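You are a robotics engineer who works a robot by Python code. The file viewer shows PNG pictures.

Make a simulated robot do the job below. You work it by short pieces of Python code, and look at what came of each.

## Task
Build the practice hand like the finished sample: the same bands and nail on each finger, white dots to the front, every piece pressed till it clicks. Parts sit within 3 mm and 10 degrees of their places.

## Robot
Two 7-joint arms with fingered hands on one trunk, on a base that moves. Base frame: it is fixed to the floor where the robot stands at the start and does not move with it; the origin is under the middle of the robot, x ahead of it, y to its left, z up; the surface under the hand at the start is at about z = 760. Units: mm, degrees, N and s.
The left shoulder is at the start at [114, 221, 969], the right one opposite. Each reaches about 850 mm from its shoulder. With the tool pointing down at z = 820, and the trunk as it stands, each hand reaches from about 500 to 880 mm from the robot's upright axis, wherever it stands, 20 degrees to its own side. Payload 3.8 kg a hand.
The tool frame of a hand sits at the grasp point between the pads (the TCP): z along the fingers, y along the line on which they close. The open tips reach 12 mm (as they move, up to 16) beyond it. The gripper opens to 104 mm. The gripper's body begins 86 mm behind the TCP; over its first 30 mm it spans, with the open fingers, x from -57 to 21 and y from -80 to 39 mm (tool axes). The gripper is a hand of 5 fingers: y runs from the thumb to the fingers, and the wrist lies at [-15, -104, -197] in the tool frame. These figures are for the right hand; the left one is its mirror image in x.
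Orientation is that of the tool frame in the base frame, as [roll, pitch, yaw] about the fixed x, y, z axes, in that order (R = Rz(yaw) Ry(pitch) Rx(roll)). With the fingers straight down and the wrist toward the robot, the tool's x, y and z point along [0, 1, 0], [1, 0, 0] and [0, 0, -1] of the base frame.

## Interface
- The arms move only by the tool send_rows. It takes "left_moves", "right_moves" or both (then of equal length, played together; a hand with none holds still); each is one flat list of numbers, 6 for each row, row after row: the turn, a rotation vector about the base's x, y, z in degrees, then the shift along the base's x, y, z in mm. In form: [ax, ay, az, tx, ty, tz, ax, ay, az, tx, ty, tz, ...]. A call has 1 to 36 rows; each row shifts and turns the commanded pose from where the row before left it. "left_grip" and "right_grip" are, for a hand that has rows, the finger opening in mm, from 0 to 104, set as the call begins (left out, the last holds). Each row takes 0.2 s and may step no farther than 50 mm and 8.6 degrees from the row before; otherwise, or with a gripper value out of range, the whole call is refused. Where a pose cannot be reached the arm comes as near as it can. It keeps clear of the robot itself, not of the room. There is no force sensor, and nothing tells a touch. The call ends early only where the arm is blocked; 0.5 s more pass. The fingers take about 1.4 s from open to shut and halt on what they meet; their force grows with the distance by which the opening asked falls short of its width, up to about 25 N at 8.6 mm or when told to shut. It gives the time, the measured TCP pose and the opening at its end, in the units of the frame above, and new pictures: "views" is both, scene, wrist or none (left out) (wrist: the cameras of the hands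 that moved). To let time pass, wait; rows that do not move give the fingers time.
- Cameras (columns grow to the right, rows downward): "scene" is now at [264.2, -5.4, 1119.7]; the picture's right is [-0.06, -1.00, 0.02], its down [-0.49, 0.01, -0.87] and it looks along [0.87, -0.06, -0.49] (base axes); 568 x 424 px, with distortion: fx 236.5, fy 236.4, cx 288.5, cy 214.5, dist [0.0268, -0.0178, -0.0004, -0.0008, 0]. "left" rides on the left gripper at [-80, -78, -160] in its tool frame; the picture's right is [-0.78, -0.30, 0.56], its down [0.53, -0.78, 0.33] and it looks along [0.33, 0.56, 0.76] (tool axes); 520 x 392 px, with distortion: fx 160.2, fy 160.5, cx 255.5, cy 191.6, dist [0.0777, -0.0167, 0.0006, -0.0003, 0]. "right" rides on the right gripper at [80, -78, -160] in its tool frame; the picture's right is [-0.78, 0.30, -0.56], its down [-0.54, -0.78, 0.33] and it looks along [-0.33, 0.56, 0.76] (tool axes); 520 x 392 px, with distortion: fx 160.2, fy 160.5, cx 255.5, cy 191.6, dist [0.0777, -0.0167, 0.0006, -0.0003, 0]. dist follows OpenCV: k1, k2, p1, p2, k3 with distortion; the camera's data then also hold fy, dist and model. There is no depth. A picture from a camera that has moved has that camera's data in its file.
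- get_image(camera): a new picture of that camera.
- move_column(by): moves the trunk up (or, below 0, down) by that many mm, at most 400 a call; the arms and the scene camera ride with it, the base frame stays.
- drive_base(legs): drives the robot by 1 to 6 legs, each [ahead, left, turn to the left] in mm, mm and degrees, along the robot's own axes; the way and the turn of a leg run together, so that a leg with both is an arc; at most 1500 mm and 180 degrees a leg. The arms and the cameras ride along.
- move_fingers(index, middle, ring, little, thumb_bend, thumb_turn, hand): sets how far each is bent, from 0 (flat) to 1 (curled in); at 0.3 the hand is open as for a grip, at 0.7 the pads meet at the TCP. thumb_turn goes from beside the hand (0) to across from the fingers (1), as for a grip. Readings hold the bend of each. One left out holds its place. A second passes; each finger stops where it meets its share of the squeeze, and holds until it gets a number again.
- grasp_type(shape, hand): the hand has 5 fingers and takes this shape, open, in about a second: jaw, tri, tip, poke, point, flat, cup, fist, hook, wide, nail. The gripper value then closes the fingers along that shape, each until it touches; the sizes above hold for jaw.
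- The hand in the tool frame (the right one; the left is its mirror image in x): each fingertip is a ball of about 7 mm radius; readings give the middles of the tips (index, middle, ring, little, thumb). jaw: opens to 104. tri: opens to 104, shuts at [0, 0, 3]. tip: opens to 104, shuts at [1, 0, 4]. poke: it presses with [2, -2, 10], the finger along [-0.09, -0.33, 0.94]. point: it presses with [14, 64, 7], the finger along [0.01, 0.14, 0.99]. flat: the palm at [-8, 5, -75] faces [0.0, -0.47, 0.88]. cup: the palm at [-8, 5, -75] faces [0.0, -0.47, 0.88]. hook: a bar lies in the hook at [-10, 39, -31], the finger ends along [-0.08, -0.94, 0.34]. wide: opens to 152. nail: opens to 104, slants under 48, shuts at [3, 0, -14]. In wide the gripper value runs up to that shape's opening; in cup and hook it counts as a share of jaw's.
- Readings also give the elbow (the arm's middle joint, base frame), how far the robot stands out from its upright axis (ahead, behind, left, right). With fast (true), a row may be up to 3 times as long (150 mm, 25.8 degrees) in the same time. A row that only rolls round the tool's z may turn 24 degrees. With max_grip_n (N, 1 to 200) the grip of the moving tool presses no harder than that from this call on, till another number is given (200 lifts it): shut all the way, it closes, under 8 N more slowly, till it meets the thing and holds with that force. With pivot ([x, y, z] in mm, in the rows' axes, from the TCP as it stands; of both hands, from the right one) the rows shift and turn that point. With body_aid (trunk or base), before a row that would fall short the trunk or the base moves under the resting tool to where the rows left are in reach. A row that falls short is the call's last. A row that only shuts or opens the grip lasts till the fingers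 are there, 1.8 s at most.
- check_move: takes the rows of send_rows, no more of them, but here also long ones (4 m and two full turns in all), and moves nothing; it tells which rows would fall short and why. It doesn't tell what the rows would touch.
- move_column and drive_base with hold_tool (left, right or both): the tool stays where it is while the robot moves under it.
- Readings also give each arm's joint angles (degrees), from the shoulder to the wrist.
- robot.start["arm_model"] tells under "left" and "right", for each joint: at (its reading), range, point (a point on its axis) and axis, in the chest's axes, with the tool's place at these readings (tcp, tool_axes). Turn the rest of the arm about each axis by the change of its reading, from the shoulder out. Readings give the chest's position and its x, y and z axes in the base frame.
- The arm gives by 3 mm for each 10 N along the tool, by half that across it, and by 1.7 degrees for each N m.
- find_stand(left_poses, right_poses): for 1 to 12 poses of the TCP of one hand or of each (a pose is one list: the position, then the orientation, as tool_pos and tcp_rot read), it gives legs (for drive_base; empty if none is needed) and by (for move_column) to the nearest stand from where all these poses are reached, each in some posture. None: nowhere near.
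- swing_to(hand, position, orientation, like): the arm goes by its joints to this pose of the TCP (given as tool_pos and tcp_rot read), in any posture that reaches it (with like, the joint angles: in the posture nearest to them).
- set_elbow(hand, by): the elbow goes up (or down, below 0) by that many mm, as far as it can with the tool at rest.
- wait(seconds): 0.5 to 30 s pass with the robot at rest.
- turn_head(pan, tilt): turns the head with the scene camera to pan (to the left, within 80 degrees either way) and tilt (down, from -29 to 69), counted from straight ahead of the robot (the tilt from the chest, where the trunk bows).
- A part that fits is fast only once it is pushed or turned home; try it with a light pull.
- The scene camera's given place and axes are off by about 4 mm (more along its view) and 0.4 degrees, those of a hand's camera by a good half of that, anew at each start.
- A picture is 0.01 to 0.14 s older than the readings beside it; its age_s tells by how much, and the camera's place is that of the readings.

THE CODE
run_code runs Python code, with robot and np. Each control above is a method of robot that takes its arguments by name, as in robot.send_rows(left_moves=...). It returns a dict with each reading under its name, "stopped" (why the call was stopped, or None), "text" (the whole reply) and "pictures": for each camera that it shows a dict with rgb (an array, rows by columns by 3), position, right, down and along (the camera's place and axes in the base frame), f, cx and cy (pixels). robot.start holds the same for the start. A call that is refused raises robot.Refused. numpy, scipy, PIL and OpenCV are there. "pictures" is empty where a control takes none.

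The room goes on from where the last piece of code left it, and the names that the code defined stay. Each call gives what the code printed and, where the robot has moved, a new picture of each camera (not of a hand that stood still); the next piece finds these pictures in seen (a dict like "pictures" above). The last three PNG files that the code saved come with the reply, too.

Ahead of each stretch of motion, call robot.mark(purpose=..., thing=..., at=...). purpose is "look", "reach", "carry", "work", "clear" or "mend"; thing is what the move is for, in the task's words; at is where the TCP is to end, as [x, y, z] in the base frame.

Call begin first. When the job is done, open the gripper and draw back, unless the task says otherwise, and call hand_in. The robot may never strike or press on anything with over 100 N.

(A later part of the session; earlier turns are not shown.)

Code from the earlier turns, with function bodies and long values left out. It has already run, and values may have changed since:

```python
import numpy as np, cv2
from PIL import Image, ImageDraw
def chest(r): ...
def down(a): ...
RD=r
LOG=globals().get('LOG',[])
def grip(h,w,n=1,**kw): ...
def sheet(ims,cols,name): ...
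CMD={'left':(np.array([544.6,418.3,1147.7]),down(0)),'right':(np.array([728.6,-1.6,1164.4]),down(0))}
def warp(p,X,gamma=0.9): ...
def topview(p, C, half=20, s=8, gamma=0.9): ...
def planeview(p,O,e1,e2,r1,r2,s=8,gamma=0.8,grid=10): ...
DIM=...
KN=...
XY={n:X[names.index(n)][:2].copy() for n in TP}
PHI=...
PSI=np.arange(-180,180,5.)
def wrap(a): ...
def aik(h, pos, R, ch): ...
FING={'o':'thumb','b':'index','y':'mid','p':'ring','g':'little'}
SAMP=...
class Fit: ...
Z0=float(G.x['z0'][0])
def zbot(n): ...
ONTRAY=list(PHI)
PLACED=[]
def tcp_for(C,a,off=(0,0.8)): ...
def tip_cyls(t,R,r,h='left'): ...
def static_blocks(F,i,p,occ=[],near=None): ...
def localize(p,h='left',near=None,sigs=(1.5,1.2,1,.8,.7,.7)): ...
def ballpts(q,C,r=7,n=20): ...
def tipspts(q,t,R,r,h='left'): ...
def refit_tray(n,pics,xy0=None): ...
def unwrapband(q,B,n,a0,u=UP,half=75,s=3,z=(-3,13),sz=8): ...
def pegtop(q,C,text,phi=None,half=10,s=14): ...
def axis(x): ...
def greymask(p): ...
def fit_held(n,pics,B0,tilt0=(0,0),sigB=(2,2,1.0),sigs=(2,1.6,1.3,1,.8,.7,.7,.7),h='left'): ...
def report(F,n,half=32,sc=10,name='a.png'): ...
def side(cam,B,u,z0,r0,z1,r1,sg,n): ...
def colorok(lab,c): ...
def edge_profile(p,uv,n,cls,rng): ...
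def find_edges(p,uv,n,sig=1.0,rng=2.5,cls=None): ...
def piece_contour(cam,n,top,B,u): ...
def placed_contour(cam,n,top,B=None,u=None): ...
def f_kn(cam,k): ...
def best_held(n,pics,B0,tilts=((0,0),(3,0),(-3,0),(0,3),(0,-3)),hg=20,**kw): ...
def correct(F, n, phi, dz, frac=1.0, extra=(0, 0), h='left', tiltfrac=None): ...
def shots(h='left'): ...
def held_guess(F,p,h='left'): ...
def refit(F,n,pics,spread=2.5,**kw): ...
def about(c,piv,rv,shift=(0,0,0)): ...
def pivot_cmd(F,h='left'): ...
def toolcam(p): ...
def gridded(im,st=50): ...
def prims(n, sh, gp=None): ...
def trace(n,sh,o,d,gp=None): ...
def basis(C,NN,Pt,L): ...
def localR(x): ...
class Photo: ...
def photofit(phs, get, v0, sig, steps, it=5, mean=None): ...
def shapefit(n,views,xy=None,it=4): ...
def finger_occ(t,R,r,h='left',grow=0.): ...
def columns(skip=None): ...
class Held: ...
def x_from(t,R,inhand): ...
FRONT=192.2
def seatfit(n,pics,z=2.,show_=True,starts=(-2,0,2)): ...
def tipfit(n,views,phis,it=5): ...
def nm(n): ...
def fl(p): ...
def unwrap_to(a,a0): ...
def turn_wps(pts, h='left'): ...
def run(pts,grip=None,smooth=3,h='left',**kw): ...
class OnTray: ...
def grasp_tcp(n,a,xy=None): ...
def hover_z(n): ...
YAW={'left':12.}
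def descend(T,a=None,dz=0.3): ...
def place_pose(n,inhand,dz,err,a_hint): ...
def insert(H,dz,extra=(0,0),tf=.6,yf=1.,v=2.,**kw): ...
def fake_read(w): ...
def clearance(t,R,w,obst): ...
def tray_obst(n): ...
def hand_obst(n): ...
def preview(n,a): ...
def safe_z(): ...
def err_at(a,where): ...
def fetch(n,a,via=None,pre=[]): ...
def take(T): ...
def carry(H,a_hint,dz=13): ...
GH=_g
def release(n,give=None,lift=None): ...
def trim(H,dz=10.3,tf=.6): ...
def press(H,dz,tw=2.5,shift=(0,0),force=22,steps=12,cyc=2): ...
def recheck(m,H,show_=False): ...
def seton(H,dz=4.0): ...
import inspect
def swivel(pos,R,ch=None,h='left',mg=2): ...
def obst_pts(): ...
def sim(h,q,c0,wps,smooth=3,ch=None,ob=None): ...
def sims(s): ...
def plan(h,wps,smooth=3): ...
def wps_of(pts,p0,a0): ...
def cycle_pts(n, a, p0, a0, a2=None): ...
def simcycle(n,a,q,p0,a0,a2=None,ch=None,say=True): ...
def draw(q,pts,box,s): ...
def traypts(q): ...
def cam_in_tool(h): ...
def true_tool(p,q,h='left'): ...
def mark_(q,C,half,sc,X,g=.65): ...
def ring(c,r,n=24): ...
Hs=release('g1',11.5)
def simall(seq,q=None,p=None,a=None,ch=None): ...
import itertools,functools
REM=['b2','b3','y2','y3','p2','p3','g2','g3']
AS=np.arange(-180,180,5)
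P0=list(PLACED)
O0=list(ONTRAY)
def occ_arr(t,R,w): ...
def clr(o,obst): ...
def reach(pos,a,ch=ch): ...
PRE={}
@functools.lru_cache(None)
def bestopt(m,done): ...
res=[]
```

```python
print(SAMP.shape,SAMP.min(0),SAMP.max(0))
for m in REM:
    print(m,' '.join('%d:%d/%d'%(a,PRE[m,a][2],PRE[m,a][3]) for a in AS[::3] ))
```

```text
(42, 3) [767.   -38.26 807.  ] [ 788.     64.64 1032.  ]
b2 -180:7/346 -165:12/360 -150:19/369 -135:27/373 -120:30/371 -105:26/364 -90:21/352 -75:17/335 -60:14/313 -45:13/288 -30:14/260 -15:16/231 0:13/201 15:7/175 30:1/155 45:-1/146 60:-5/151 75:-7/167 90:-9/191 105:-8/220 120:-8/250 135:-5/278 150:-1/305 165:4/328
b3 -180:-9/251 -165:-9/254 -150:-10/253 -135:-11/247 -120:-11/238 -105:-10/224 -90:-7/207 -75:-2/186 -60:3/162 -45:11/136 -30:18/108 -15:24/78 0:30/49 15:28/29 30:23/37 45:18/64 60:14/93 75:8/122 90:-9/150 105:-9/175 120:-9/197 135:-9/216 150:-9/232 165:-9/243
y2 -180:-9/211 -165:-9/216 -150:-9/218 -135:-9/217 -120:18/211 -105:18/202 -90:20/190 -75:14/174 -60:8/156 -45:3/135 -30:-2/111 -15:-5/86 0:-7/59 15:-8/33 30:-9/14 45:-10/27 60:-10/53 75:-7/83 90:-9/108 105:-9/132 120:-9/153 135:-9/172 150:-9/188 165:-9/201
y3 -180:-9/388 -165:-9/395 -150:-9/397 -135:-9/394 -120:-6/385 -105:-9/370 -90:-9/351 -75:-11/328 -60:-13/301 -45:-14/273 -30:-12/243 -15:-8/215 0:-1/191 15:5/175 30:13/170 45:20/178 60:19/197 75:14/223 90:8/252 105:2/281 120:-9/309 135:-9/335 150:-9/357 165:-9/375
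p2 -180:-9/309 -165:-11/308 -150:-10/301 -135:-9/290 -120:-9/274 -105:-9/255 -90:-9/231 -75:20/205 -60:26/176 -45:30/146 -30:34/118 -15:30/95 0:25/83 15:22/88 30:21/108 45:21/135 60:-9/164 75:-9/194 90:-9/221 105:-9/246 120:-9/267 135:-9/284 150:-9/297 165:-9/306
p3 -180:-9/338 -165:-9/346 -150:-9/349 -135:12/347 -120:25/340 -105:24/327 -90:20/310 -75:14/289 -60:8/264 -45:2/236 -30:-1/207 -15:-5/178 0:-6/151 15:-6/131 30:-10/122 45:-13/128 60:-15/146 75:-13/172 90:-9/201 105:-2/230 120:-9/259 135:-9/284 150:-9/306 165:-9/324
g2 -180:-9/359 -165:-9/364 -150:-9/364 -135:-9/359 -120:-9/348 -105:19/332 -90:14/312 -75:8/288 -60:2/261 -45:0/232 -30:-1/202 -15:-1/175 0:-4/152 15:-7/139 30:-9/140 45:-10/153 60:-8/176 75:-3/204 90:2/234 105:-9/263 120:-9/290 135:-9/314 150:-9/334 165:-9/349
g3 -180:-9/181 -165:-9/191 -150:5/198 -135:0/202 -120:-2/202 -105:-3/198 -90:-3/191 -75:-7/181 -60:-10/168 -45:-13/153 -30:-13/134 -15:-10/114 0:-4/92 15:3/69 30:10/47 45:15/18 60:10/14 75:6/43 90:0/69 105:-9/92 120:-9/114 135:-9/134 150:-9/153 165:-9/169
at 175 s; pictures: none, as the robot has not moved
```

```python
print(RD['chest position'],RD['chest axes'],RD['trunk travel left (down, up)'],RD['robot x, y, heading'],RD['stands out'])
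print(sorted({(round(l[2]['chest position'][2]/10)*10,round(np.degrees(np.arcsin(-l[2]['chest axes'][0][2])))) for l in LOG if 'chest axes' in l[2]}))
```

```text
[108.9, 365.2, 987.2] [[0.5869, -0.7244, -0.3618], [0.777, 0.6295, 0.0], [0.2278, -0.2811, 0.9323]] [-79.0, 378.0] [65.3, 425.5, -50.7] [684.0, 355.0, 486.0, 338.0]
[(980, 21), (980, 22), (990, 21), (990, 22)]
at 175 s; pictures: none, as the robot has not moved
```

```python
hd=np.array([np.cos(np.radians(-50.7)),np.sin(np.radians(-50.7)),0])
def prep(ch,rem):
    global PRE
    PRE={}
    for m in rem:
        k=KN[FING[m[0]]]
        for a in AS:
            a2=a+wrap(FRONT-PHI[m]);g=grasp_tcp(m,a);pp=tcp_for([k[0],k[1],zbot(m)+GH[m]+2],a2,(.5,1))
            camx=g+down(a)@np.array([-80,-78,-160]);cs=np.linalg.norm(SAMP-camx,axis=1).min()
            PRE[m,a]=(occ_arr(g,down(a),31),occ_arr(pp,down(a2),2*DIM[m][0]-7),min(reach(g,a,ch),reach(g+[0,0,50],a,ch),reach(pp,a2,ch),reach(pp+[0,0,35],a2,ch)),cs,wrap(a2))
@functools.lru_cache(None)
def bestopt(m,done):
    PLACED[:]=P0+list(done);ONTRAY[:]=[x for x in O0 if x not in done]
    to,ho=tray_obst(m),hand_obst(m);out=[]
    for a in AS:
        o1,o2,rc,cs,a2=PRE[m,a]
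        if rc<3 or cs<58: continue
        c1,c2=clr(o1,to),clr(o2,ho);out.append((min(c1,c2,8)+.01*min(c1,20)+.02*min(c2,15)+.05*min(rc,12)+.01*min(cs,100),int(a),round(a2),round(c1,1),round(c2,1),round(rc),round(cs)))
    PLACED[:]=P0;ONTRAY[:]=O0
    return sorted(out,reverse=True)
def search(rem,top=3):
    bestopt.cache_clear();res=[]
    for perm in itertools.permutations(rem):
        if any(f+'2' in perm and perm.index(f+'2')>perm.index(f+'3') for f in 'bypg'): continue
        o=[bestopt(m,tuple(sorted(perm[:i]))) for i,m in enumerate(perm)]
        if any(not x for x in o): continue
        sc=[x[0][0] for x in o];res.append((min(sc)+.2*np.mean(sc),perm,[x[0] for x in o]))
    res.sort(key=lambda r:-r[0])
    for r in res[:top]: print('  ',round(r[0],2),' '.join('%s a%d>%d c%.0f/%.1f r%d s%d |'%((m,)+o[1:]) for m,o in zip(r[1],r[2])))
ch=chest(RD)
for d,u in ((0,0),(50,0),(0,50),(50,50),(80,50)):
    print(d,u);prep((ch[0]+hd*d+[0,0,u],ch[1]),REM);search(REM)
```

```text
0 0
   7.13 p2 a-75>-149 c34/8.7 r22 s205 | y2 a-45>27 c21/8.4 r4 s135 | y3 a25>-162 c8/12.3 r13 s171 | g2 a-90>-8 c23/7.3 r15 s313 | p3 a-70>-5 c34/8.0 r13 s282 | g3 a-150>13 c22/3.7 r6 s199 | b2 a170>177 c108/7.8 r6 s335 | b3 a-65>173 c99/7.8 r3 s171 |
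   7.13 p2 a-75>-149 c34/8.7 r22 s205 | y2 a-45>27 c21/8.4 r4 s135 | y3 a25>-162 c8/12.3 r13 s171 | g2 a-90>-8 c23/7.3 r15 s313 | g3 a-150>13 c22/3.7 r6 s199 | p3 a-70>-5 c34/8.0 r13 s282 | b2 a170>177 c108/7.8 r6 s335 | b3 a-65>173 c99/7.8 r3 s171 |
   7.13 p2 a-75>-149 c34/8.7 r22 s205 | y2 a-45>27 c21/8.4 r4 s135 | y3 a25>-162 c8/12.3 r13 s171 | g2 a-90>-8 c23/7.3 r15 s313 | p3 a-70>-5 c34/8.0 r13 s282 | b2 a170>177 c108/7.8 r6 s335 | b3 a-65>173 c61/7.8 r3 s171 | g3 a-150>13 c99/3.7 r6 s199 |
50 0
   11.2 y2 a-65>7 c23/13.2 r12 s163 | y3 a20>-167 c11/35.6 r13 s172 | p2 a70>-4 c40/8.1 r13 s184 | g2 a-90>-8 c23/7.3 r17 s313 | p3 a-70>-5 c34/8.0 r14 s282 | b2 a170>177 c108/7.8 r11 s335 | b3 a-65>173 c61/7.8 r6 s171 | g3 a-170>-7 c99/8.0 r10 s189 |
   11.2 y2 a-65>7 c23/13.2 r12 s163 | y3 a20>-167 c11/35.6 r13 s172 | p2 a70>-4 c40/8.1 r13 s184 | g2 a-90>-8 c23/7.3 r17 s313 | p3 a-70>-5 c34/8.0 r14 s282 | b2 a170>177 c108/7.8 r11 s335 | g3 a-170>-7 c26/8.0 r10 s189 | b3 a-65>173 c99/7.8 r6 s171 |
   11.2 y2 a-65>7 c23/13.2 r12 s163 | y3 a20>-167 c11/35.6 r13 s172 | p2 a70>-4 c40/8.1 r13 s184 | g2 a-90>-8 c23/7.3 r17 s313 | p3 a-70>-5 c34/8.0 r14 s282 | g3 a-170>-7 c26/8.0 r10 s189 | b2 a170>177 c108/7.8 r11 s335 | b3 a-65>173 c99/7.8 r6 s171 |
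0 50
   7.25 p2 a-75>-149 c34/8.7 r27 s205 | y2 a-45>27 c21/8.4 r7 s135 | y3 a10>-177 c17/15.3 r11 s179 | g2 a-90>-8 c23/7.3 r17 s313 | p3 a-70>-5 c34/8.0 r16 s282 | b2 a170>177 c108/7.8 r10 s335 | b3 a-65>173 c61/7.8 r10 s171 | g3 a-150>13 c99/3.7 r8 s199 |
   7.25 p2 a-75>-149 c34/8.7 r27 s205 | y2 a-45>27 c21/8.4 r7 s135 | y3 a10>-177 c17/15.3 r11 s179 | g2 a-90>-8 c23/7.3 r17 s313 | p3 a-70>-5 c34/8.0 r16 s282 | b2 a170>177 c108/7.8 r10 s335 | g3 a-150>13 c22/3.7 r8 s199 | b3 a-65>173 c99/7.8 r10 s171 |
   7.25 p2 a-75>-149 c34/8.7 r27 s205 | y2 a-45>27 c21/8.4 r7 s135 | y3 a10>-177 c17/15.3 r11 s179 | g2 a-90>-8 c23/7.3 r17 s313 | p3 a-70>-5 c34/8.0 r16 s282 | g3 a-150>13 c22/3.7 r8 s199 | b2 a170>177 c108/7.8 r10 s335 | b3 a-65>173 c99/7.8 r10 s171 |
50 50
   11.21 y2 a-60>12 c25/14.2 r13 s156 | y3 a5>178 c17/37.1 r12 s185 | p2 a70>-4 c40/8.1 r12 s184 | g2 a-90>-8 c23/7.3 r13 s313 | p3 a-70>-5 c34/8.0 r14 s282 | b2 a170>177 c108/7.8 r16 s335 | b3 a-65>173 c61/7.8 r12 s171 | g3 a-170>-7 c99/8.0 r14 s189 |
   11.21 y2 a-60>12 c25/14.2 r13 s156 | y3 a5>178 c17/37.1 r12 s185 | p2 a70>-4 c40/8.1 r12 s184 | g2 a-90>-8 c23/7.3 r13 s313 | p3 a-70>-5 c34/8.0 r14 s282 | b2 a170>177 c108/7.8 r16 s335 | g3 a-170>-7 c26/8.0 r14 s189 | b3 a-65>173 c99/7.8 r12 s171 |
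   11.21 y2 a-60>12 c25/14.2 r13 s156 | y3 a5>178 c17/37.1 r12 s185 | p2 a70>-4 c40/8.1 r12 s184 | g2 a-90>-8 c23/7.3 r13 s313 | p3 a-70>-5 c34/8.0 r14 s282 | g3 a-170>-7 c26/8.0 r14 s189 | b2 a170>177 c108/7.8 r16 s335 | b3 a-65>173 c99/7.8 r12 s171 |
80 50
   10.97 p2 a-75>-149 c34/8.7 r31 s205 | p3 a120>-175 c20/20.1 r12 s259 | y2 a-45>27 c21/8.4 r9 s135 | b2 a170>177 c37/7.8 r17 s335 | y3 a5>178 c17/8.6 r14 s185 | b3 a-65>173 c61/7.8 r13 s171 | g2 a-85>-3 c126/7.2 r9 s305 | g3 a-170>-7 c99/8.0 r10 s189 |
   10.97 p2 a-75>-149 c34/8.7 r31 s205 | p3 a120>-175 c20/20.1 r12 s259 | y2 a-45>27 c21/8.4 r9 s135 | b2 a170>177 c37/7.8 r17 s335 | y3 a5>178 c17/8.6 r14 s185 | g2 a-85>-3 c51/7.2 r9 s305 | b3 a-65>173 c61/7.8 r13 s171 | g3 a-170>-7 c99/8.0 r10 s189 |
   10.97 p2 a-75>-149 c34/8.7 r31 s205 | p3 a120>-175 c20/20.1 r12 s259 | y2 a-45>27 c21/8.4 r9 s135 | b2 a170>177 c37/7.8 r17 s335 | y3 a5>178 c17/8.6 r14 s185 | g2 a-85>-3 c51/7.2 r9 s305 | g3 a-170>-7 c26/8.0 r10 s189 | b3 a-65>173 c99/7.8 r13 s171 |
at 175 s; pictures: none, as the robot has not moved
```

```python
n='b2';T=fetch(n,13);sheet(T.ims(),4,'a.png')
```

```text
12 rows: every row is in reach | model: arm clearance 86, ik err 0.3, lowest elbow 987, margin 8, max step 5, q end [-19.  93.  45. 115.  57. -94.  89.] elbow [554. 628. 987.]
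left t 177.4 pos [753.5 322.5 815. ] yaw 12.8 err [-0.37 -0.16  0.1 ] rot [-0.12  0.08 -0.2 ] open 30.0 stopped None
   q [-7.8, 93.6, 34.1, 115.3, 58.1, -93.1, 89.0] elbow [554.0, 627.6, 994.4] chest [108.9, 365.2, 987.3]
   tips [[-7.9, 22.4, 3.3], [9.4, 23.0, 4.9], [24.7, -6.8, -54.7], [35.7, -7.8, -62.1], [0.0, -22.9, 2.8]] [0.58, 0.58, 0.95, 0.96, 0.59, 1.0]
b2 moved [0.33 0.08] dot 184.7 (was 185.4) sd [0.06 0.05 0.74] tool-cmd [0.38 0.22 0.66] in hand [ 1.52  0.29 53.65]
at 177 s; pictures: scene, left, a.png
```

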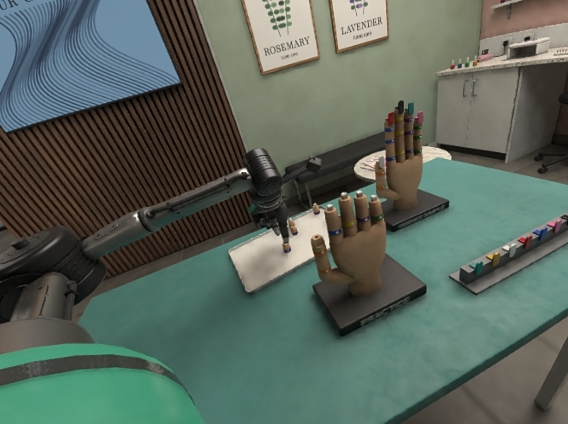

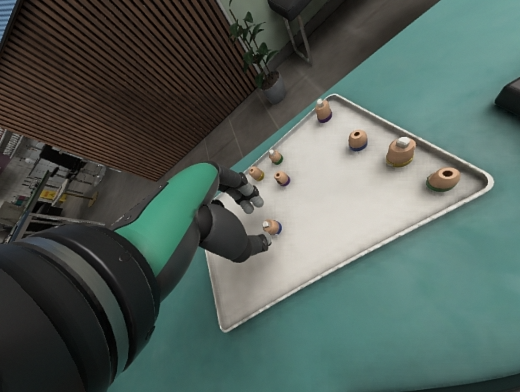

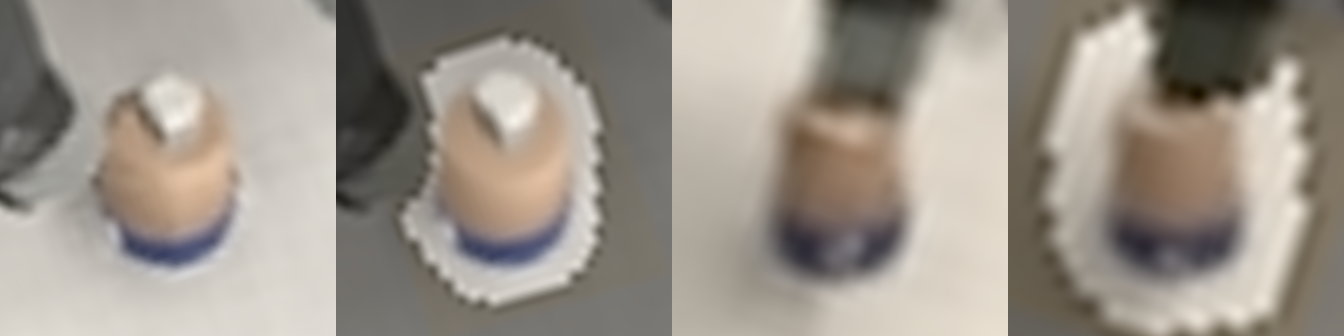

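```python
INH=np.array([1.1,1.5]);T2,H3=take(T);sheet(H3.ims(28,7),4,'a.png')
```

```text
5 rows: every row is in reach | model: arm clearance 74, ik err 0.1, lowest elbow 986, margin 22, max step 1, q end [-11.  93.  31. 116.  55. -90.  92.] elbow [553. 629. 986.]
left t 178.7 pos [752.7 322.7 781. ] yaw 12.8 err [ 0.28  0.02 -0.15] rot [-0.14  0.17 -0.2 ] open 30.0 stopped None
   q [-10.3, 93.1, 31.0, 116.0, 55.4, -89.4, 92.1] elbow [554.9, 629.0, 989.9] chest [108.9, 365.1, 987.3]
   tips [[-7.9, 22.4, 3.3], [9.4, 23.0, 4.9], [24.7, -6.8, -54.7], [35.7, -7.8, -62.1], [0.0, -22.9, 2.8]] [0.58, 0.58, 0.95, 0.96, 0.59, 1.0]
b2 moved [0.48 0.38] dot 184.7 (was 185.4) sd [0.05 0.05 0.79] tool-cmd [ 0.16 -0.15  0.06] in hand [ 1.66  1.97 19.3 ]
left t 180.0 pos [752.7 322.8 781.4] yaw 12.8 err [0.28 0.12 0.25] rot [-0.12  0.08 -0.2 ] open 14.0 stopped None
   q [-10.3, 93.0, 31.1, 116.0, 55.4, -89.5, 92.1] elbow [554.9, 629.0, 989.9] chest [108.9, 365.2, 987.3]
   tips [[-8.7, 10.6, 4.2], [7.6, 13.7, 4.2], [24.7, -6.8, -54.7], [35.7, -7.8, -62.1], [-0.4, -17.2, 3.0]] [0.67, 0.65, 0.95, 0.96, 0.63, 1.0]
b2 off [ 196.     93.6  -193.01] tilt [ 2.32 -0.92] dot 183.3 sd [0.16 0.15 0.24 0.38 0.27 1.49] | tool-cmd [ 0.29 -0.04  0.4 ] in hand [ 2.12  0.47 19.79] [-1.53  1.89]
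at 180 s; pictures: scene, left, a.png
```

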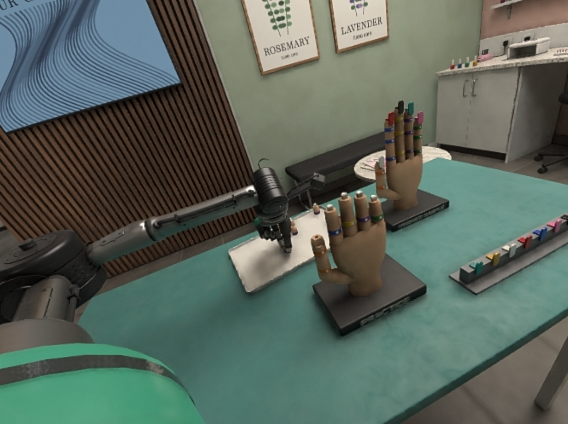

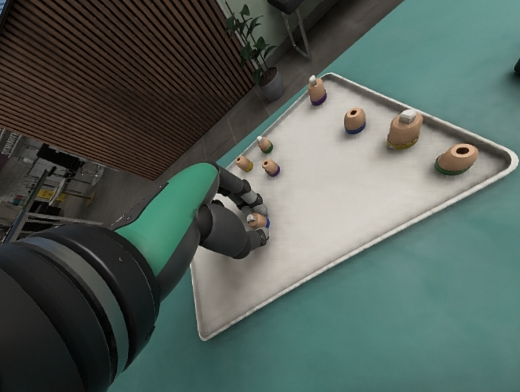

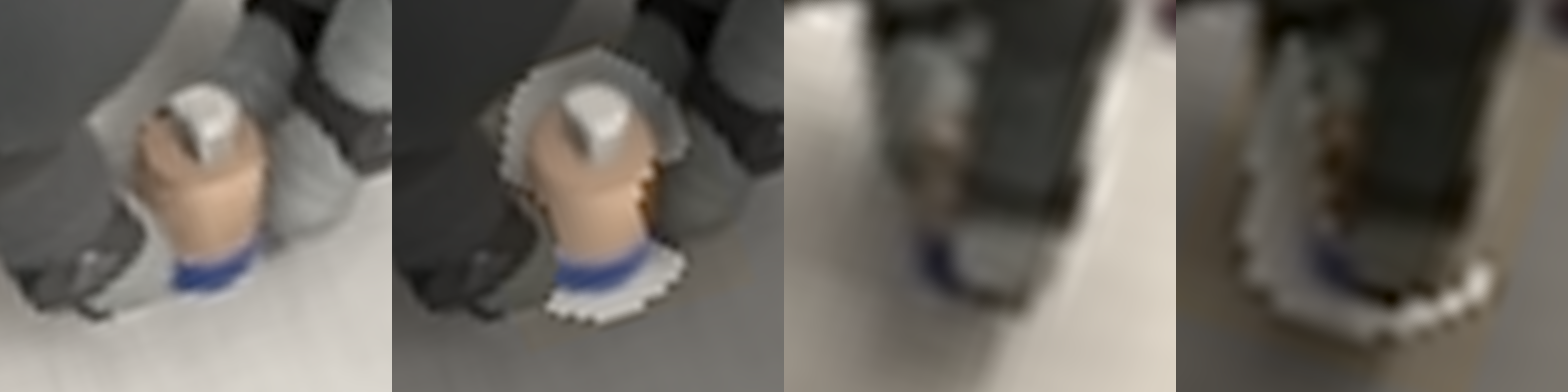

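```python
def err_at(a,where):
    base={'tray':np.array([-.1,.5,0.]),'hand':np.array([-.8,-.3,.4])}[where];return base+down(a)@np.array([-.1,-.6,0])
H=carry(H3,20);sheet(H.ims(28,7),4,'a.png')
```

```text
15 rows: every row is in reach | model: arm clearance 74, ik err 0.1, lowest elbow 986, margin 2, max step 6, q end [  -1.  132.   53.  117.  103. -111.  121.] elbow [ 521.  527. 1163.]
left t 183.4 pos [559.  228.1 987.1] yaw 21.6 err [ 0.69 -1.54 -0.05] rot [-0.11  0.28 -0.14] open 12.5 stopped None
   q [7.0, 137.3, 42.8, 116.9, 107.6, -104.1, 119.0] elbow [495.9, 531.6, 1189.2] chest [108.8, 365.1, 987.3]
   tips [[-8.8, 10.2, 2.9], [8.7, 12.8, 3.5], [25.3, -5.4, -64.9], [36.7, -5.1, -70.7], [0.1, -13.8, 3.3]] [0.68, 0.65, 1.0, 1.0, 0.65, 1.0]
b2 off [ 2.92 -1.93 12.39] tilt [0.77 1.64] dot 195.1 sd [0.16 0.11 0.08 0.37 0.26 1.28] | tool-cmd [-0.08 -2.67  0.01] in hand [ 1.6  2.1 20. ] [1.25 1.23]
at 183 s; pictures: scene, left, a.png
```

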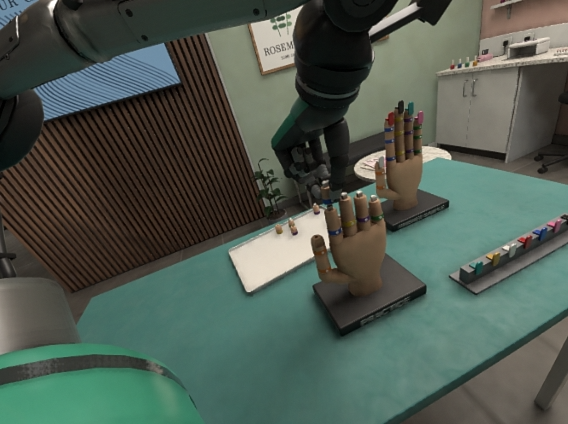

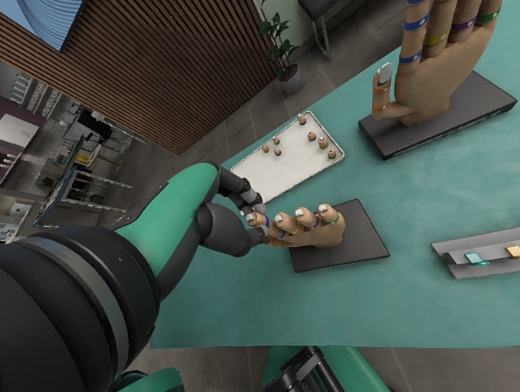

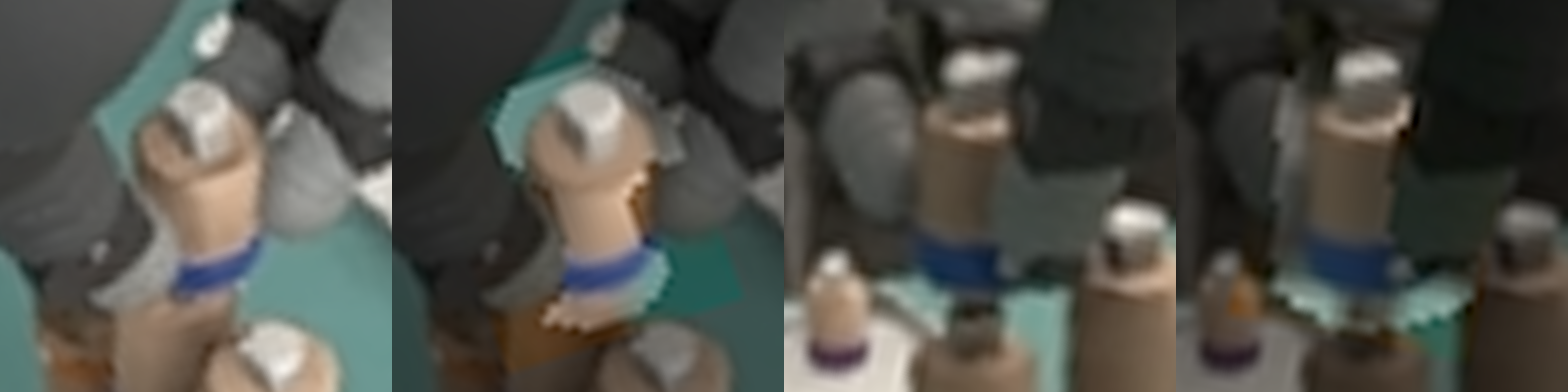

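```python
recheck('b1',H)
EX=np.array([-.2,.1]);H=trim(H,10.8);recheck('b1',H);sheet(H.ims(28,7),4,'a.png')
```

```text
recheck b1 off [-0.93 -0.14  0.86] tilt [1.34 0.2 ] dot 188.6 top [-0.   -0.    0.85] sd [0.16 0.08 0.14 0.4  0.22 0.99]
b2 off [-0.32  0.41 11.15] tilt [-0.44  0.49] dot 191.9 sd [0.15 0.12 0.08 0.34 0.3  1.04] | tool-cmd [-0.56 -2.21  0.04] in hand [ 1.31  2.33 19.7 ] [1.47 0.63]
   recheck b1 off [-0.5  -0.24  0.69] tilt [0.31 0.69] dot 189.1 top [-0.29  0.24  0.69] sd [0.19 0.08 0.14 0.44 0.21 0.95]
at 184 s; pictures: scene, left, a.png
```

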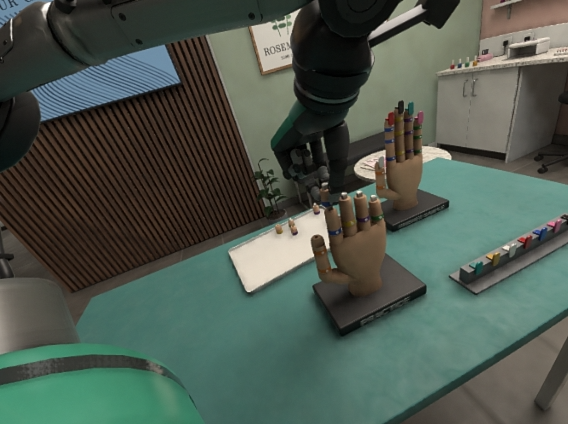

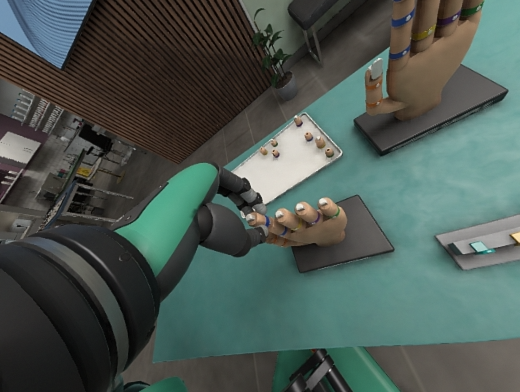

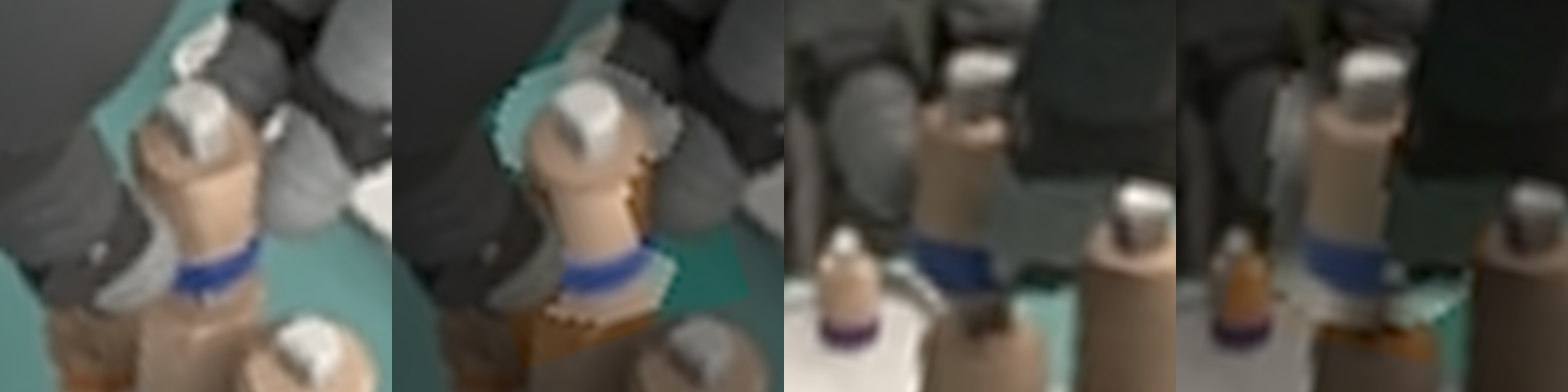

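```python
def setpress(H,dz=14.5,tol=1.3):
    H5=seton(H)
    if np.linalg.norm(H5.off[:2]-EX)>tol or H5.off[2]>8.3 or np.abs(H5.x[3:5]).max()>3.5:
        sheet(H5.ims(28,7),4,'a.png');print('not pressed: look first');return H5,None
    H7=press(H5,dz);sheet(H5.ims(28,7)+H7.ims(28,7),4,'a.png');return H5,H7
H5,H7=setpress(H)
```

```text
5 rows: every row is in reach | model: arm clearance 183, ik err 0.0, lowest elbow 1188, margin 10, max step 0, q end [   7.  137.   43.  119.  107. -104.  118.] elbow [ 496.  533. 1188.]
left t 185.8 pos [554.5 230.7 981.7] yaw 18.7 err [-0.6  -0.31  3.34] rot [-0.06 -0.27 -0.29] open 12.3 stopped None
   q [7.2, 137.1, 42.8, 119.0, 106.6, -103.5, 117.6] elbow [496.8, 531.9, 1190.6] chest [109.1, 366.3, 988.5]
   tips [[-8.5, 9.9, 3.9], [7.8, 13.3, 3.2], [25.3, -5.4, -64.9], [36.7, -5.1, -70.7], [0.1, -13.8, 3.3]] [0.68, 0.66, 1.0, 1.0, 0.65, 1.0]
b2 off [-1.01  0.45  7.96] tilt [-2.28  0.37] dot 193.0 sd [0.17 0.11 0.11 0.44 0.32 1.72] | tool-cmd [-1.57 -1.88  3.13] in hand [ 1.38  2.45 18.83] [ 1.98 -1.  ]
left t 188.4 pos [553.7 229.3 971.7] yaw 18.8 err [-1.4  -1.71  7.84] rot [-0.13 -0.4  -0.19] open 11.8 stopped None
   q [6.8, 137.0, 42.0, 120.2, 106.0, -102.2, 118.8] elbow [499.8, 531.9, 1188.7] chest [107.0, 365.5, 988.5]
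   tips [[-8.9, 8.8, 2.7], [9.3, 13.5, 2.2], [25.1, -3.6, -65.3], [36.1, -6.3, -70.5], [-0.2, -11.5, 2.0]] [0.69, 0.66, 1.0, 1.0, 0.64, 1.0]
     [555.64 231.29 955.04  -0.86   0.86 192.93] 792
     [555.   230.65 955.74   1.26   3.09 192.24] 877
     [555.54 231.37 960.8    0.77  -0.85 189.61] 1379
b2 off [-1.    0.13  0.28] tilt [-0.86  0.86] dot 192.9 sd [0.2  0.13 0.08 0.43 0.33 1.35] | tool-cmd [-2.1  -2.33  7.69] in hand [ 1.4   3.03 16.58] [1.88 0.53]
at 188 s; pictures: scene, left, a.png
```

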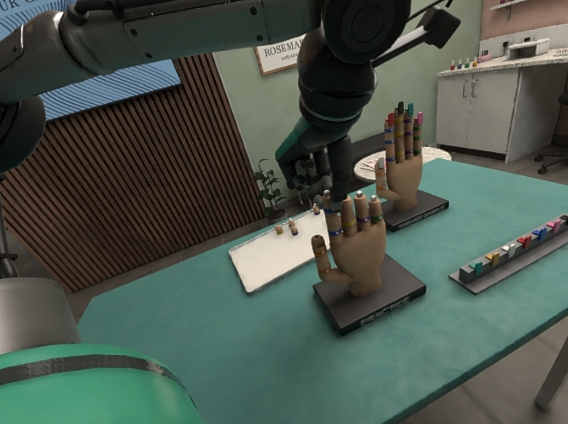

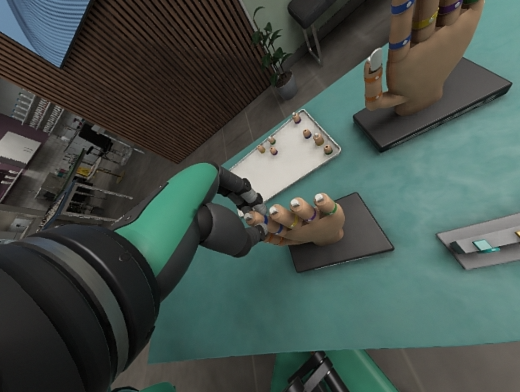

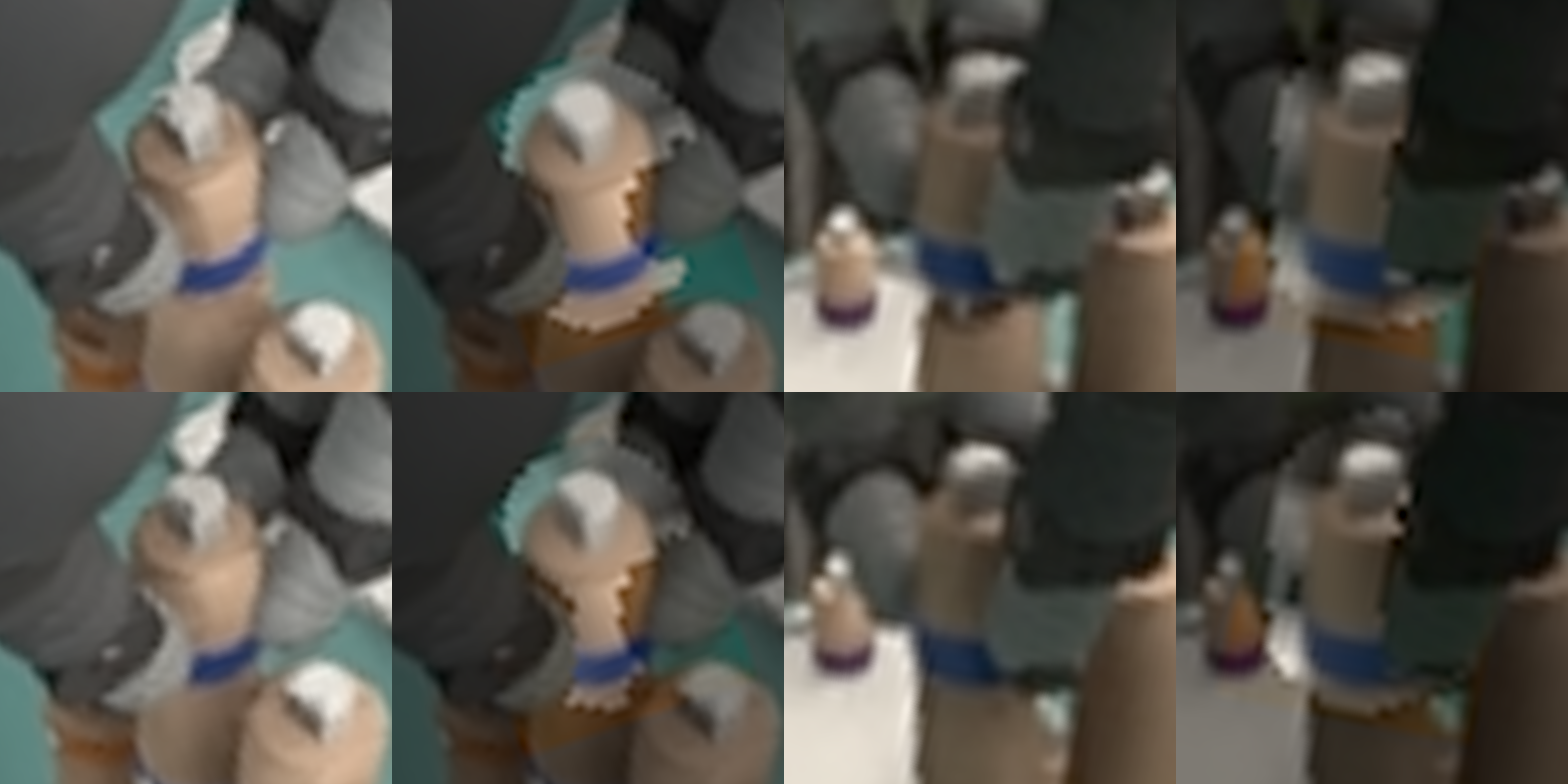

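```python
Hs=release('b2',8)
sheet(Hs.ims(28,7),4,'b.png')
assert Hs.off[2]<1.6
n='b3'
for a in (-40,-33,-26): preview(n,a)
q_,p_,a_,s1,s2=simcycle(n,-33,RD['left_joint angles'],CMD['left'][0],YAW['left'])
```

```text
6 rows: every row is in reach | model: arm clearance 178, ik err 0.2, lowest elbow 1188, margin 9, max step 2, q end [  10.  137.   44.  115.  108. -106.  114.] elbow [ 487.  538. 1194.]
     [556.29 231.46 955.23  -0.39   0.03 196.29] 837
     [556.26 231.45 955.29  -0.35   0.09 196.53] 848
b2 off [-0.35  0.29  0.46] tilt [-0.39  0.03] dot 196.3 sd [0.09 0.09 0.06 0.25 0.24 0.84] | tool-cmd [-1.16 -1.46  0.06] in hand [ 0.82  2.72 58.61] [ 0.37 -0.24]
b3 pick yaw -40 clear (np.float64(25.8), 'y2') | place yaw -162 clear shut (np.float64(16.4), 'mid top') open (np.float64(18.7), 'mid top')
b3 pick yaw -33 clear (np.float64(22.6), 'y2') | place yaw -155 clear shut (np.float64(15.4), 'mid top') open (np.float64(17.2), 'mid top')
b3 pick yaw -26 clear (np.float64(19.0), 'y2') | place yaw -148 clear shut (np.float64(14.5), 'mid top') open (np.float64(15.7), 'mid top')
  b3 a -33->-155 fetch: arm clearance 109, ik err 0.1, lowest elbow 1059, margin 10, max step 11, q end [-27. 118.  33.  86.  85. -44.  44.] elbow [ 578.  531. 1059.] 
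      carry: arm clearance 140, ik err 0.2, lowest elbow 1053, margin 13, max step 10, q end [ -16.  119.   64.   87.  151. -102.  -68.] elbow [ 560.  544. 1098.]
at 192 s; pictures: scene, left, b.png
```

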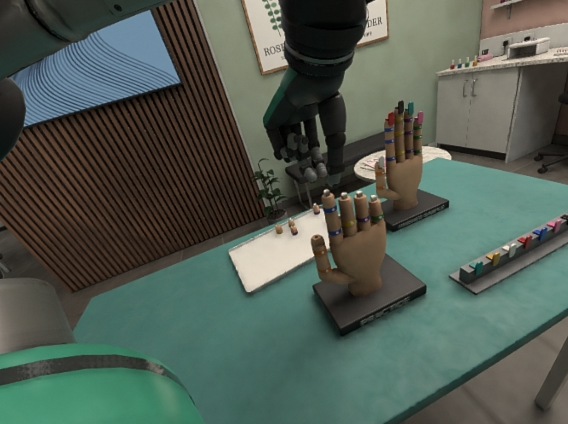

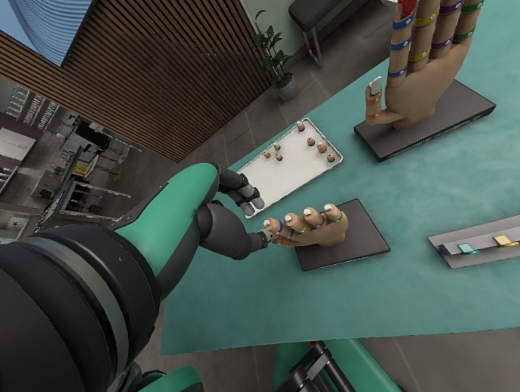

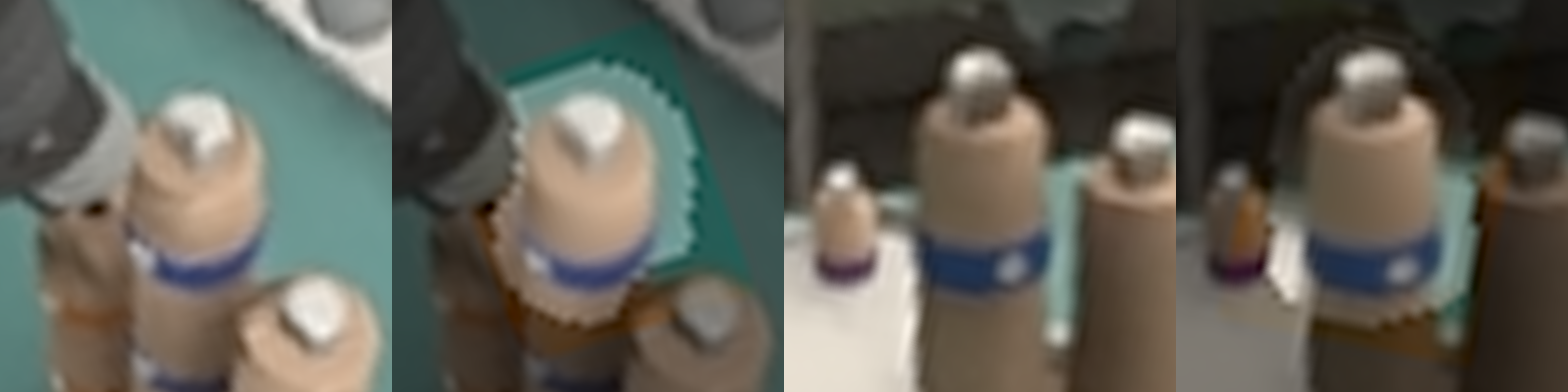

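```python
q_,p_,a_,s1,s2=simcycle(n,-42,RD['left_joint angles'],CMD['left'][0],YAW['left'])
assert max(s1['err'],s2['err'])<1
T=fetch(n,-42);sheet(T.ims(),4,'a.png')
```

```text
b3 a -42->-164 fetch: arm clearance 113, ik err 0.2, lowest elbow 1051, margin 10, max step 13, q end [-28. 116.  35.  84.  92. -41.  28.] elbow [ 579.  538. 1051.] 
      carry: arm clearance 153, ik err 0.2, lowest elbow 1051, margin 8, max step 10, q end [ -19.  121.   66.   84.  152. -107.  -75.] elbow [ 562.  529. 1101.]
13 rows: every row is in reach | model: arm clearance 114, ik err 0.3, lowest elbow 1058, margin 10, max step 10, q end [-25. 116.  36.  84.  94. -44.  26.] elbow [ 577.  540. 1058.]
left t 194.7 pos [826.3 190.3 806.6] yaw -41.8 err [-1.21 -0.13 -0.5 ] rot [0.06 0.22 0.2 ] open 29.8 stopped None
   q [-24.8, 116.7, 35.5, 84.2, 93.7, -44.8, 27.2] elbow [577.5, 539.7, 1057.5] chest [107.8, 364.2, 988.3]
   tips [[-9.4, 22.9, 3.8], [8.7, 21.9, 4.5], [25.3, -6.6, -55.9], [36.4, -7.9, -61.4], [0.2, -23.8, 2.7]] [0.58, 0.58, 0.95, 0.96, 0.59, 1.0]
b3 moved [ 0.12 -0.08] dot 314.6 (was 314.5) sd [0.07 0.06 1.17] tool-cmd [ 0.17  0.68 -0.14] in hand [ 0.78  1.13 45.06]
at 195 s; pictures: scene, left, a.png
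```

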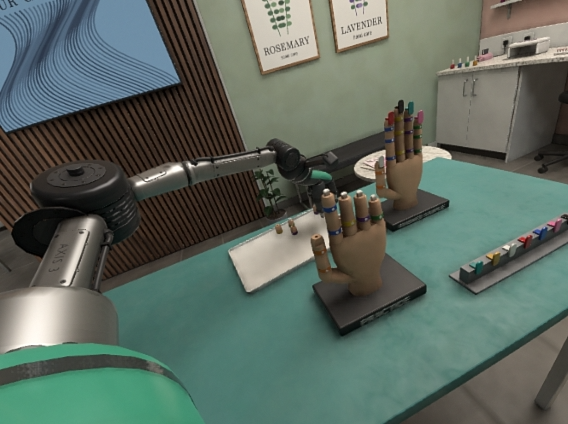

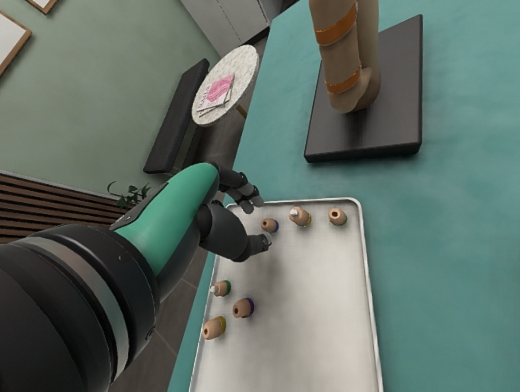

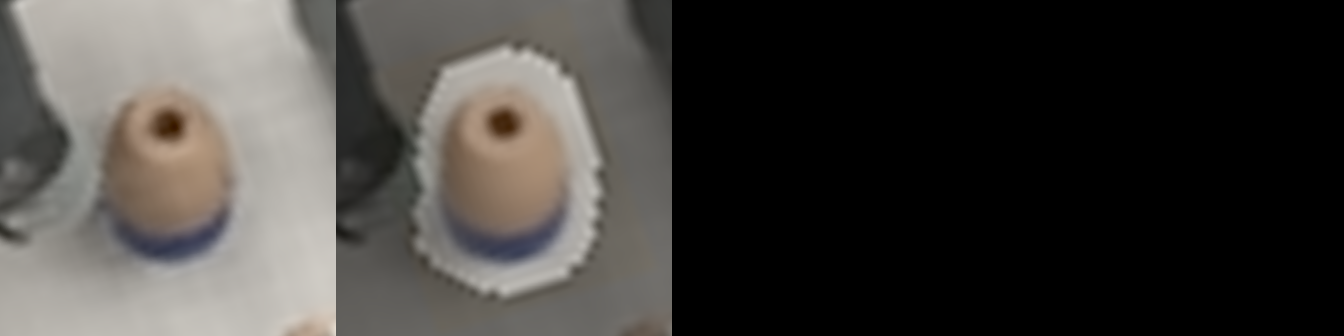

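```python
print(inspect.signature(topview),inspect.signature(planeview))
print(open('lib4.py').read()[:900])
q=T.Q[0]
def gridview(q,c,z,half=60,s=6,g=.85,step=10,pts=None):
    gg=(np.arange(2*half*s)+.5)/s-half;X=np.array([c[0],c[1],z])+(-gg)[:,None,None]*[1,0,0]+(-gg)[None,:,None]*[0,1,0];im=warp(q,X,g);d=ImageDraw.Draw(im)
    for v in np.arange(np.ceil((c[0]-half)/step)*step,c[0]+half,step):
        y=(half-(v-c[0]))*s;d.line((0,y,8,y),fill=(255,0,0));d.text((10,y-6),'%d'%v,fill=(255,0,0))
    for v in np.arange(np.ceil((c[1]-half)/step)*step,c[1]+half,step):
        x=(half-(v-c[1]))*s;d.line((x,0,x,8),fill=(255,0,0));d.text((x-8,10),'%d'%v,fill=(255,0,0))
    if pts is not None:
        for P in pts: x,y=(half-(P[1]-c[1]))*s,(half-(P[0]-c[0]))*s;d.ellipse((x-1.5,y-1.5,x+1.5,y+1.5),fill=(255,0,0))
    return im
g=grasp_tcp(n,-42);fp=np.vstack([ring(g+down(-42)@np.array(x),9) for x in np.array(RD['left_fingertips'])[[0,1,4]]])
q2=H3.Q[0]
sheet([gridview(q,XY[n],Z0+7,pts=fp),gridview(q2,XY[n],Z0+7,pts=fp)],2,'a.png')
```

```text
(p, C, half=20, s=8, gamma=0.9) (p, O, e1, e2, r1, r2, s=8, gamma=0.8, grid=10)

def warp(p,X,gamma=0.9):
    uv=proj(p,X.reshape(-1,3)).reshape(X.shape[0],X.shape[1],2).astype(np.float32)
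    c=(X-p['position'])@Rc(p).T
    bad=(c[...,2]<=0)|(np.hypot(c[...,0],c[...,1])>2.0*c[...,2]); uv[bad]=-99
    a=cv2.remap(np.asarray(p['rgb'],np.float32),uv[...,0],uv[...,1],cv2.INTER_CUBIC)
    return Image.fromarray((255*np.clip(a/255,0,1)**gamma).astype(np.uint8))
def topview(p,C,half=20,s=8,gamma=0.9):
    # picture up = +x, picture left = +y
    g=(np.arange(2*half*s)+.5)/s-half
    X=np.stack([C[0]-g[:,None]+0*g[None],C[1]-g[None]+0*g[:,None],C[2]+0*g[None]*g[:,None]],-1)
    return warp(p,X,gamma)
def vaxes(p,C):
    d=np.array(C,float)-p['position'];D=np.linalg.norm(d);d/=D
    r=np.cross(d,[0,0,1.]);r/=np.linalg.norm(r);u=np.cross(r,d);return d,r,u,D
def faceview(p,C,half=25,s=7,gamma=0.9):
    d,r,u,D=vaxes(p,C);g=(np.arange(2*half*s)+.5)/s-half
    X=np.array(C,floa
at 195 s; pictures: a.png
```

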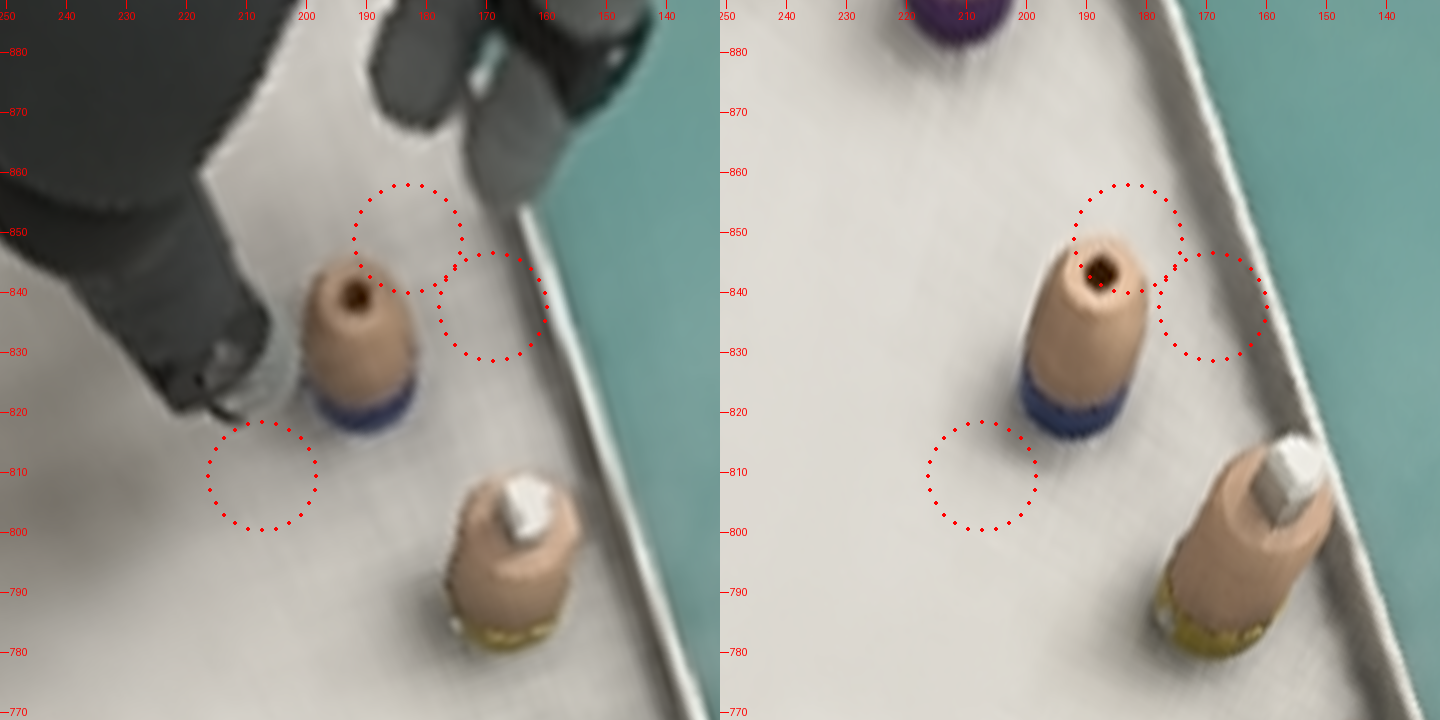

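```python
s_=open('lib13.py').read().replace("phs=[Photo(q,n,np.array(x0),SHP[n],oc) for q in s.Q]","phs=[Photo(q,n,np.array(x0),SHP[n],oc) for q in s.Q];phs=[p_ for p_ in phs if p_.m.sum()>60]")
open('lib13b.py','w').write(s_);exec(s_)
src='''
def descend(T,a=None,dz=0.3,w=None):
    n=T.n;a=YAW['left'] if a is None else a;dR=down(a)@T.cmd[1].T;R=dR@T.R
    tn=T.x[:3]-R@np.array([INH[0],INH[1],GH[n]+3.6+dz]);c=T.cmd[0]+tn-T.t;z0=CMD['left'][0][2]
    run([(np.r_[c[:2],z0-7],a,7,4),(c,a,9)],smooth=2,grip=w)
def take(T,w=None,a=None):
    n=T.n
    if T.phs[0].cost>T.phs[0].m.sum()*2.2 or np.linalg.norm(T.x[:2]-XY[n])>1.5: raise RuntimeError('look at the piece first')
    descend(T,a,w=w);T2=OnTray(n,shots())
    if np.linalg.norm(T2.x[:2]-T.x[:2])>1.5 or np.linalg.norm(T2.inhand[0][:2]-INH)>3: raise RuntimeError('look before closing')
    grip('left',0,max_grip_n=7.5);H=Held(n,shots(),inhand=T2.inhand,sig=(2,2,.7,2,2,4));return T2,H
'''
open('lib18.py','w').write(src);exec(src)
T2,H3=take(T,27);sheet(H3.ims(28,7),4,'a.png')
```

```text
5 rows: every row is in reach | model: arm clearance 153, ik err 0.1, lowest elbow 1052, margin 30, max step 1, q end [-28. 117.  35.  84.  92. -41.  28.] elbow [ 579.  537. 1052.]
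left t 196.2 pos [825.  189.6 779.7] yaw -41.7 err [-1.91 -0.86 -0.75] rot [-0.01  0.14  0.3 ] open 28.7 stopped None
   q [-27.2, 116.6, 34.3, 84.9, 91.8, -41.2, 29.3] elbow [580.7, 535.0, 1051.4] chest [107.8, 364.3, 988.3]
   tips [[-8.6, 20.7, 4.1], [9.1, 20.7, 4.3], [25.7, -6.6, -54.8], [37.6, -8.6, -60.8], [-0.3, -20.3, 3.3]] [0.6, 0.59, 0.95, 0.96, 0.59, 1.0]
b3 moved [ 0.08 -0.16] dot 314.4 (was 314.5) sd [0.08 0.07 1.17] tool-cmd [-0.49  1.39 -1.29] in hand [ 0.9   2.49 17.24]
left t 197.5 pos [825.3 189.4 780. ] yaw -41.8 err [-1.61 -1.06 -0.45] rot [-0.01  0.14  0.2 ] open 12.2 stopped None
   q [-27.3, 116.6, 34.3, 84.8, 91.9, -41.2, 29.2] elbow [580.7, 535.0, 1051.4] chest [107.7, 364.2, 988.3]
   tips [[-7.2, 9.5, 4.6], [8.9, 12.0, 3.6], [25.7, -6.6, -54.8], [37.6, -8.6, -60.8], [0.1, -18.5, 2.3]] [0.68, 0.66, 0.95, 0.96, 0.63, 1.0]
b3 off [ 271.81  -40.28 -217.68] tilt [0.57 0.12] dot 312.2 sd [0.43 0.32 0.58 1.02 1.06 3.43] | tool-cmd [-0.27  1.12 -0.93] in hand [ 0.69  1.87 17.42] [0.46 0.16]
at 197 s; pictures: scene, left, a.png
```

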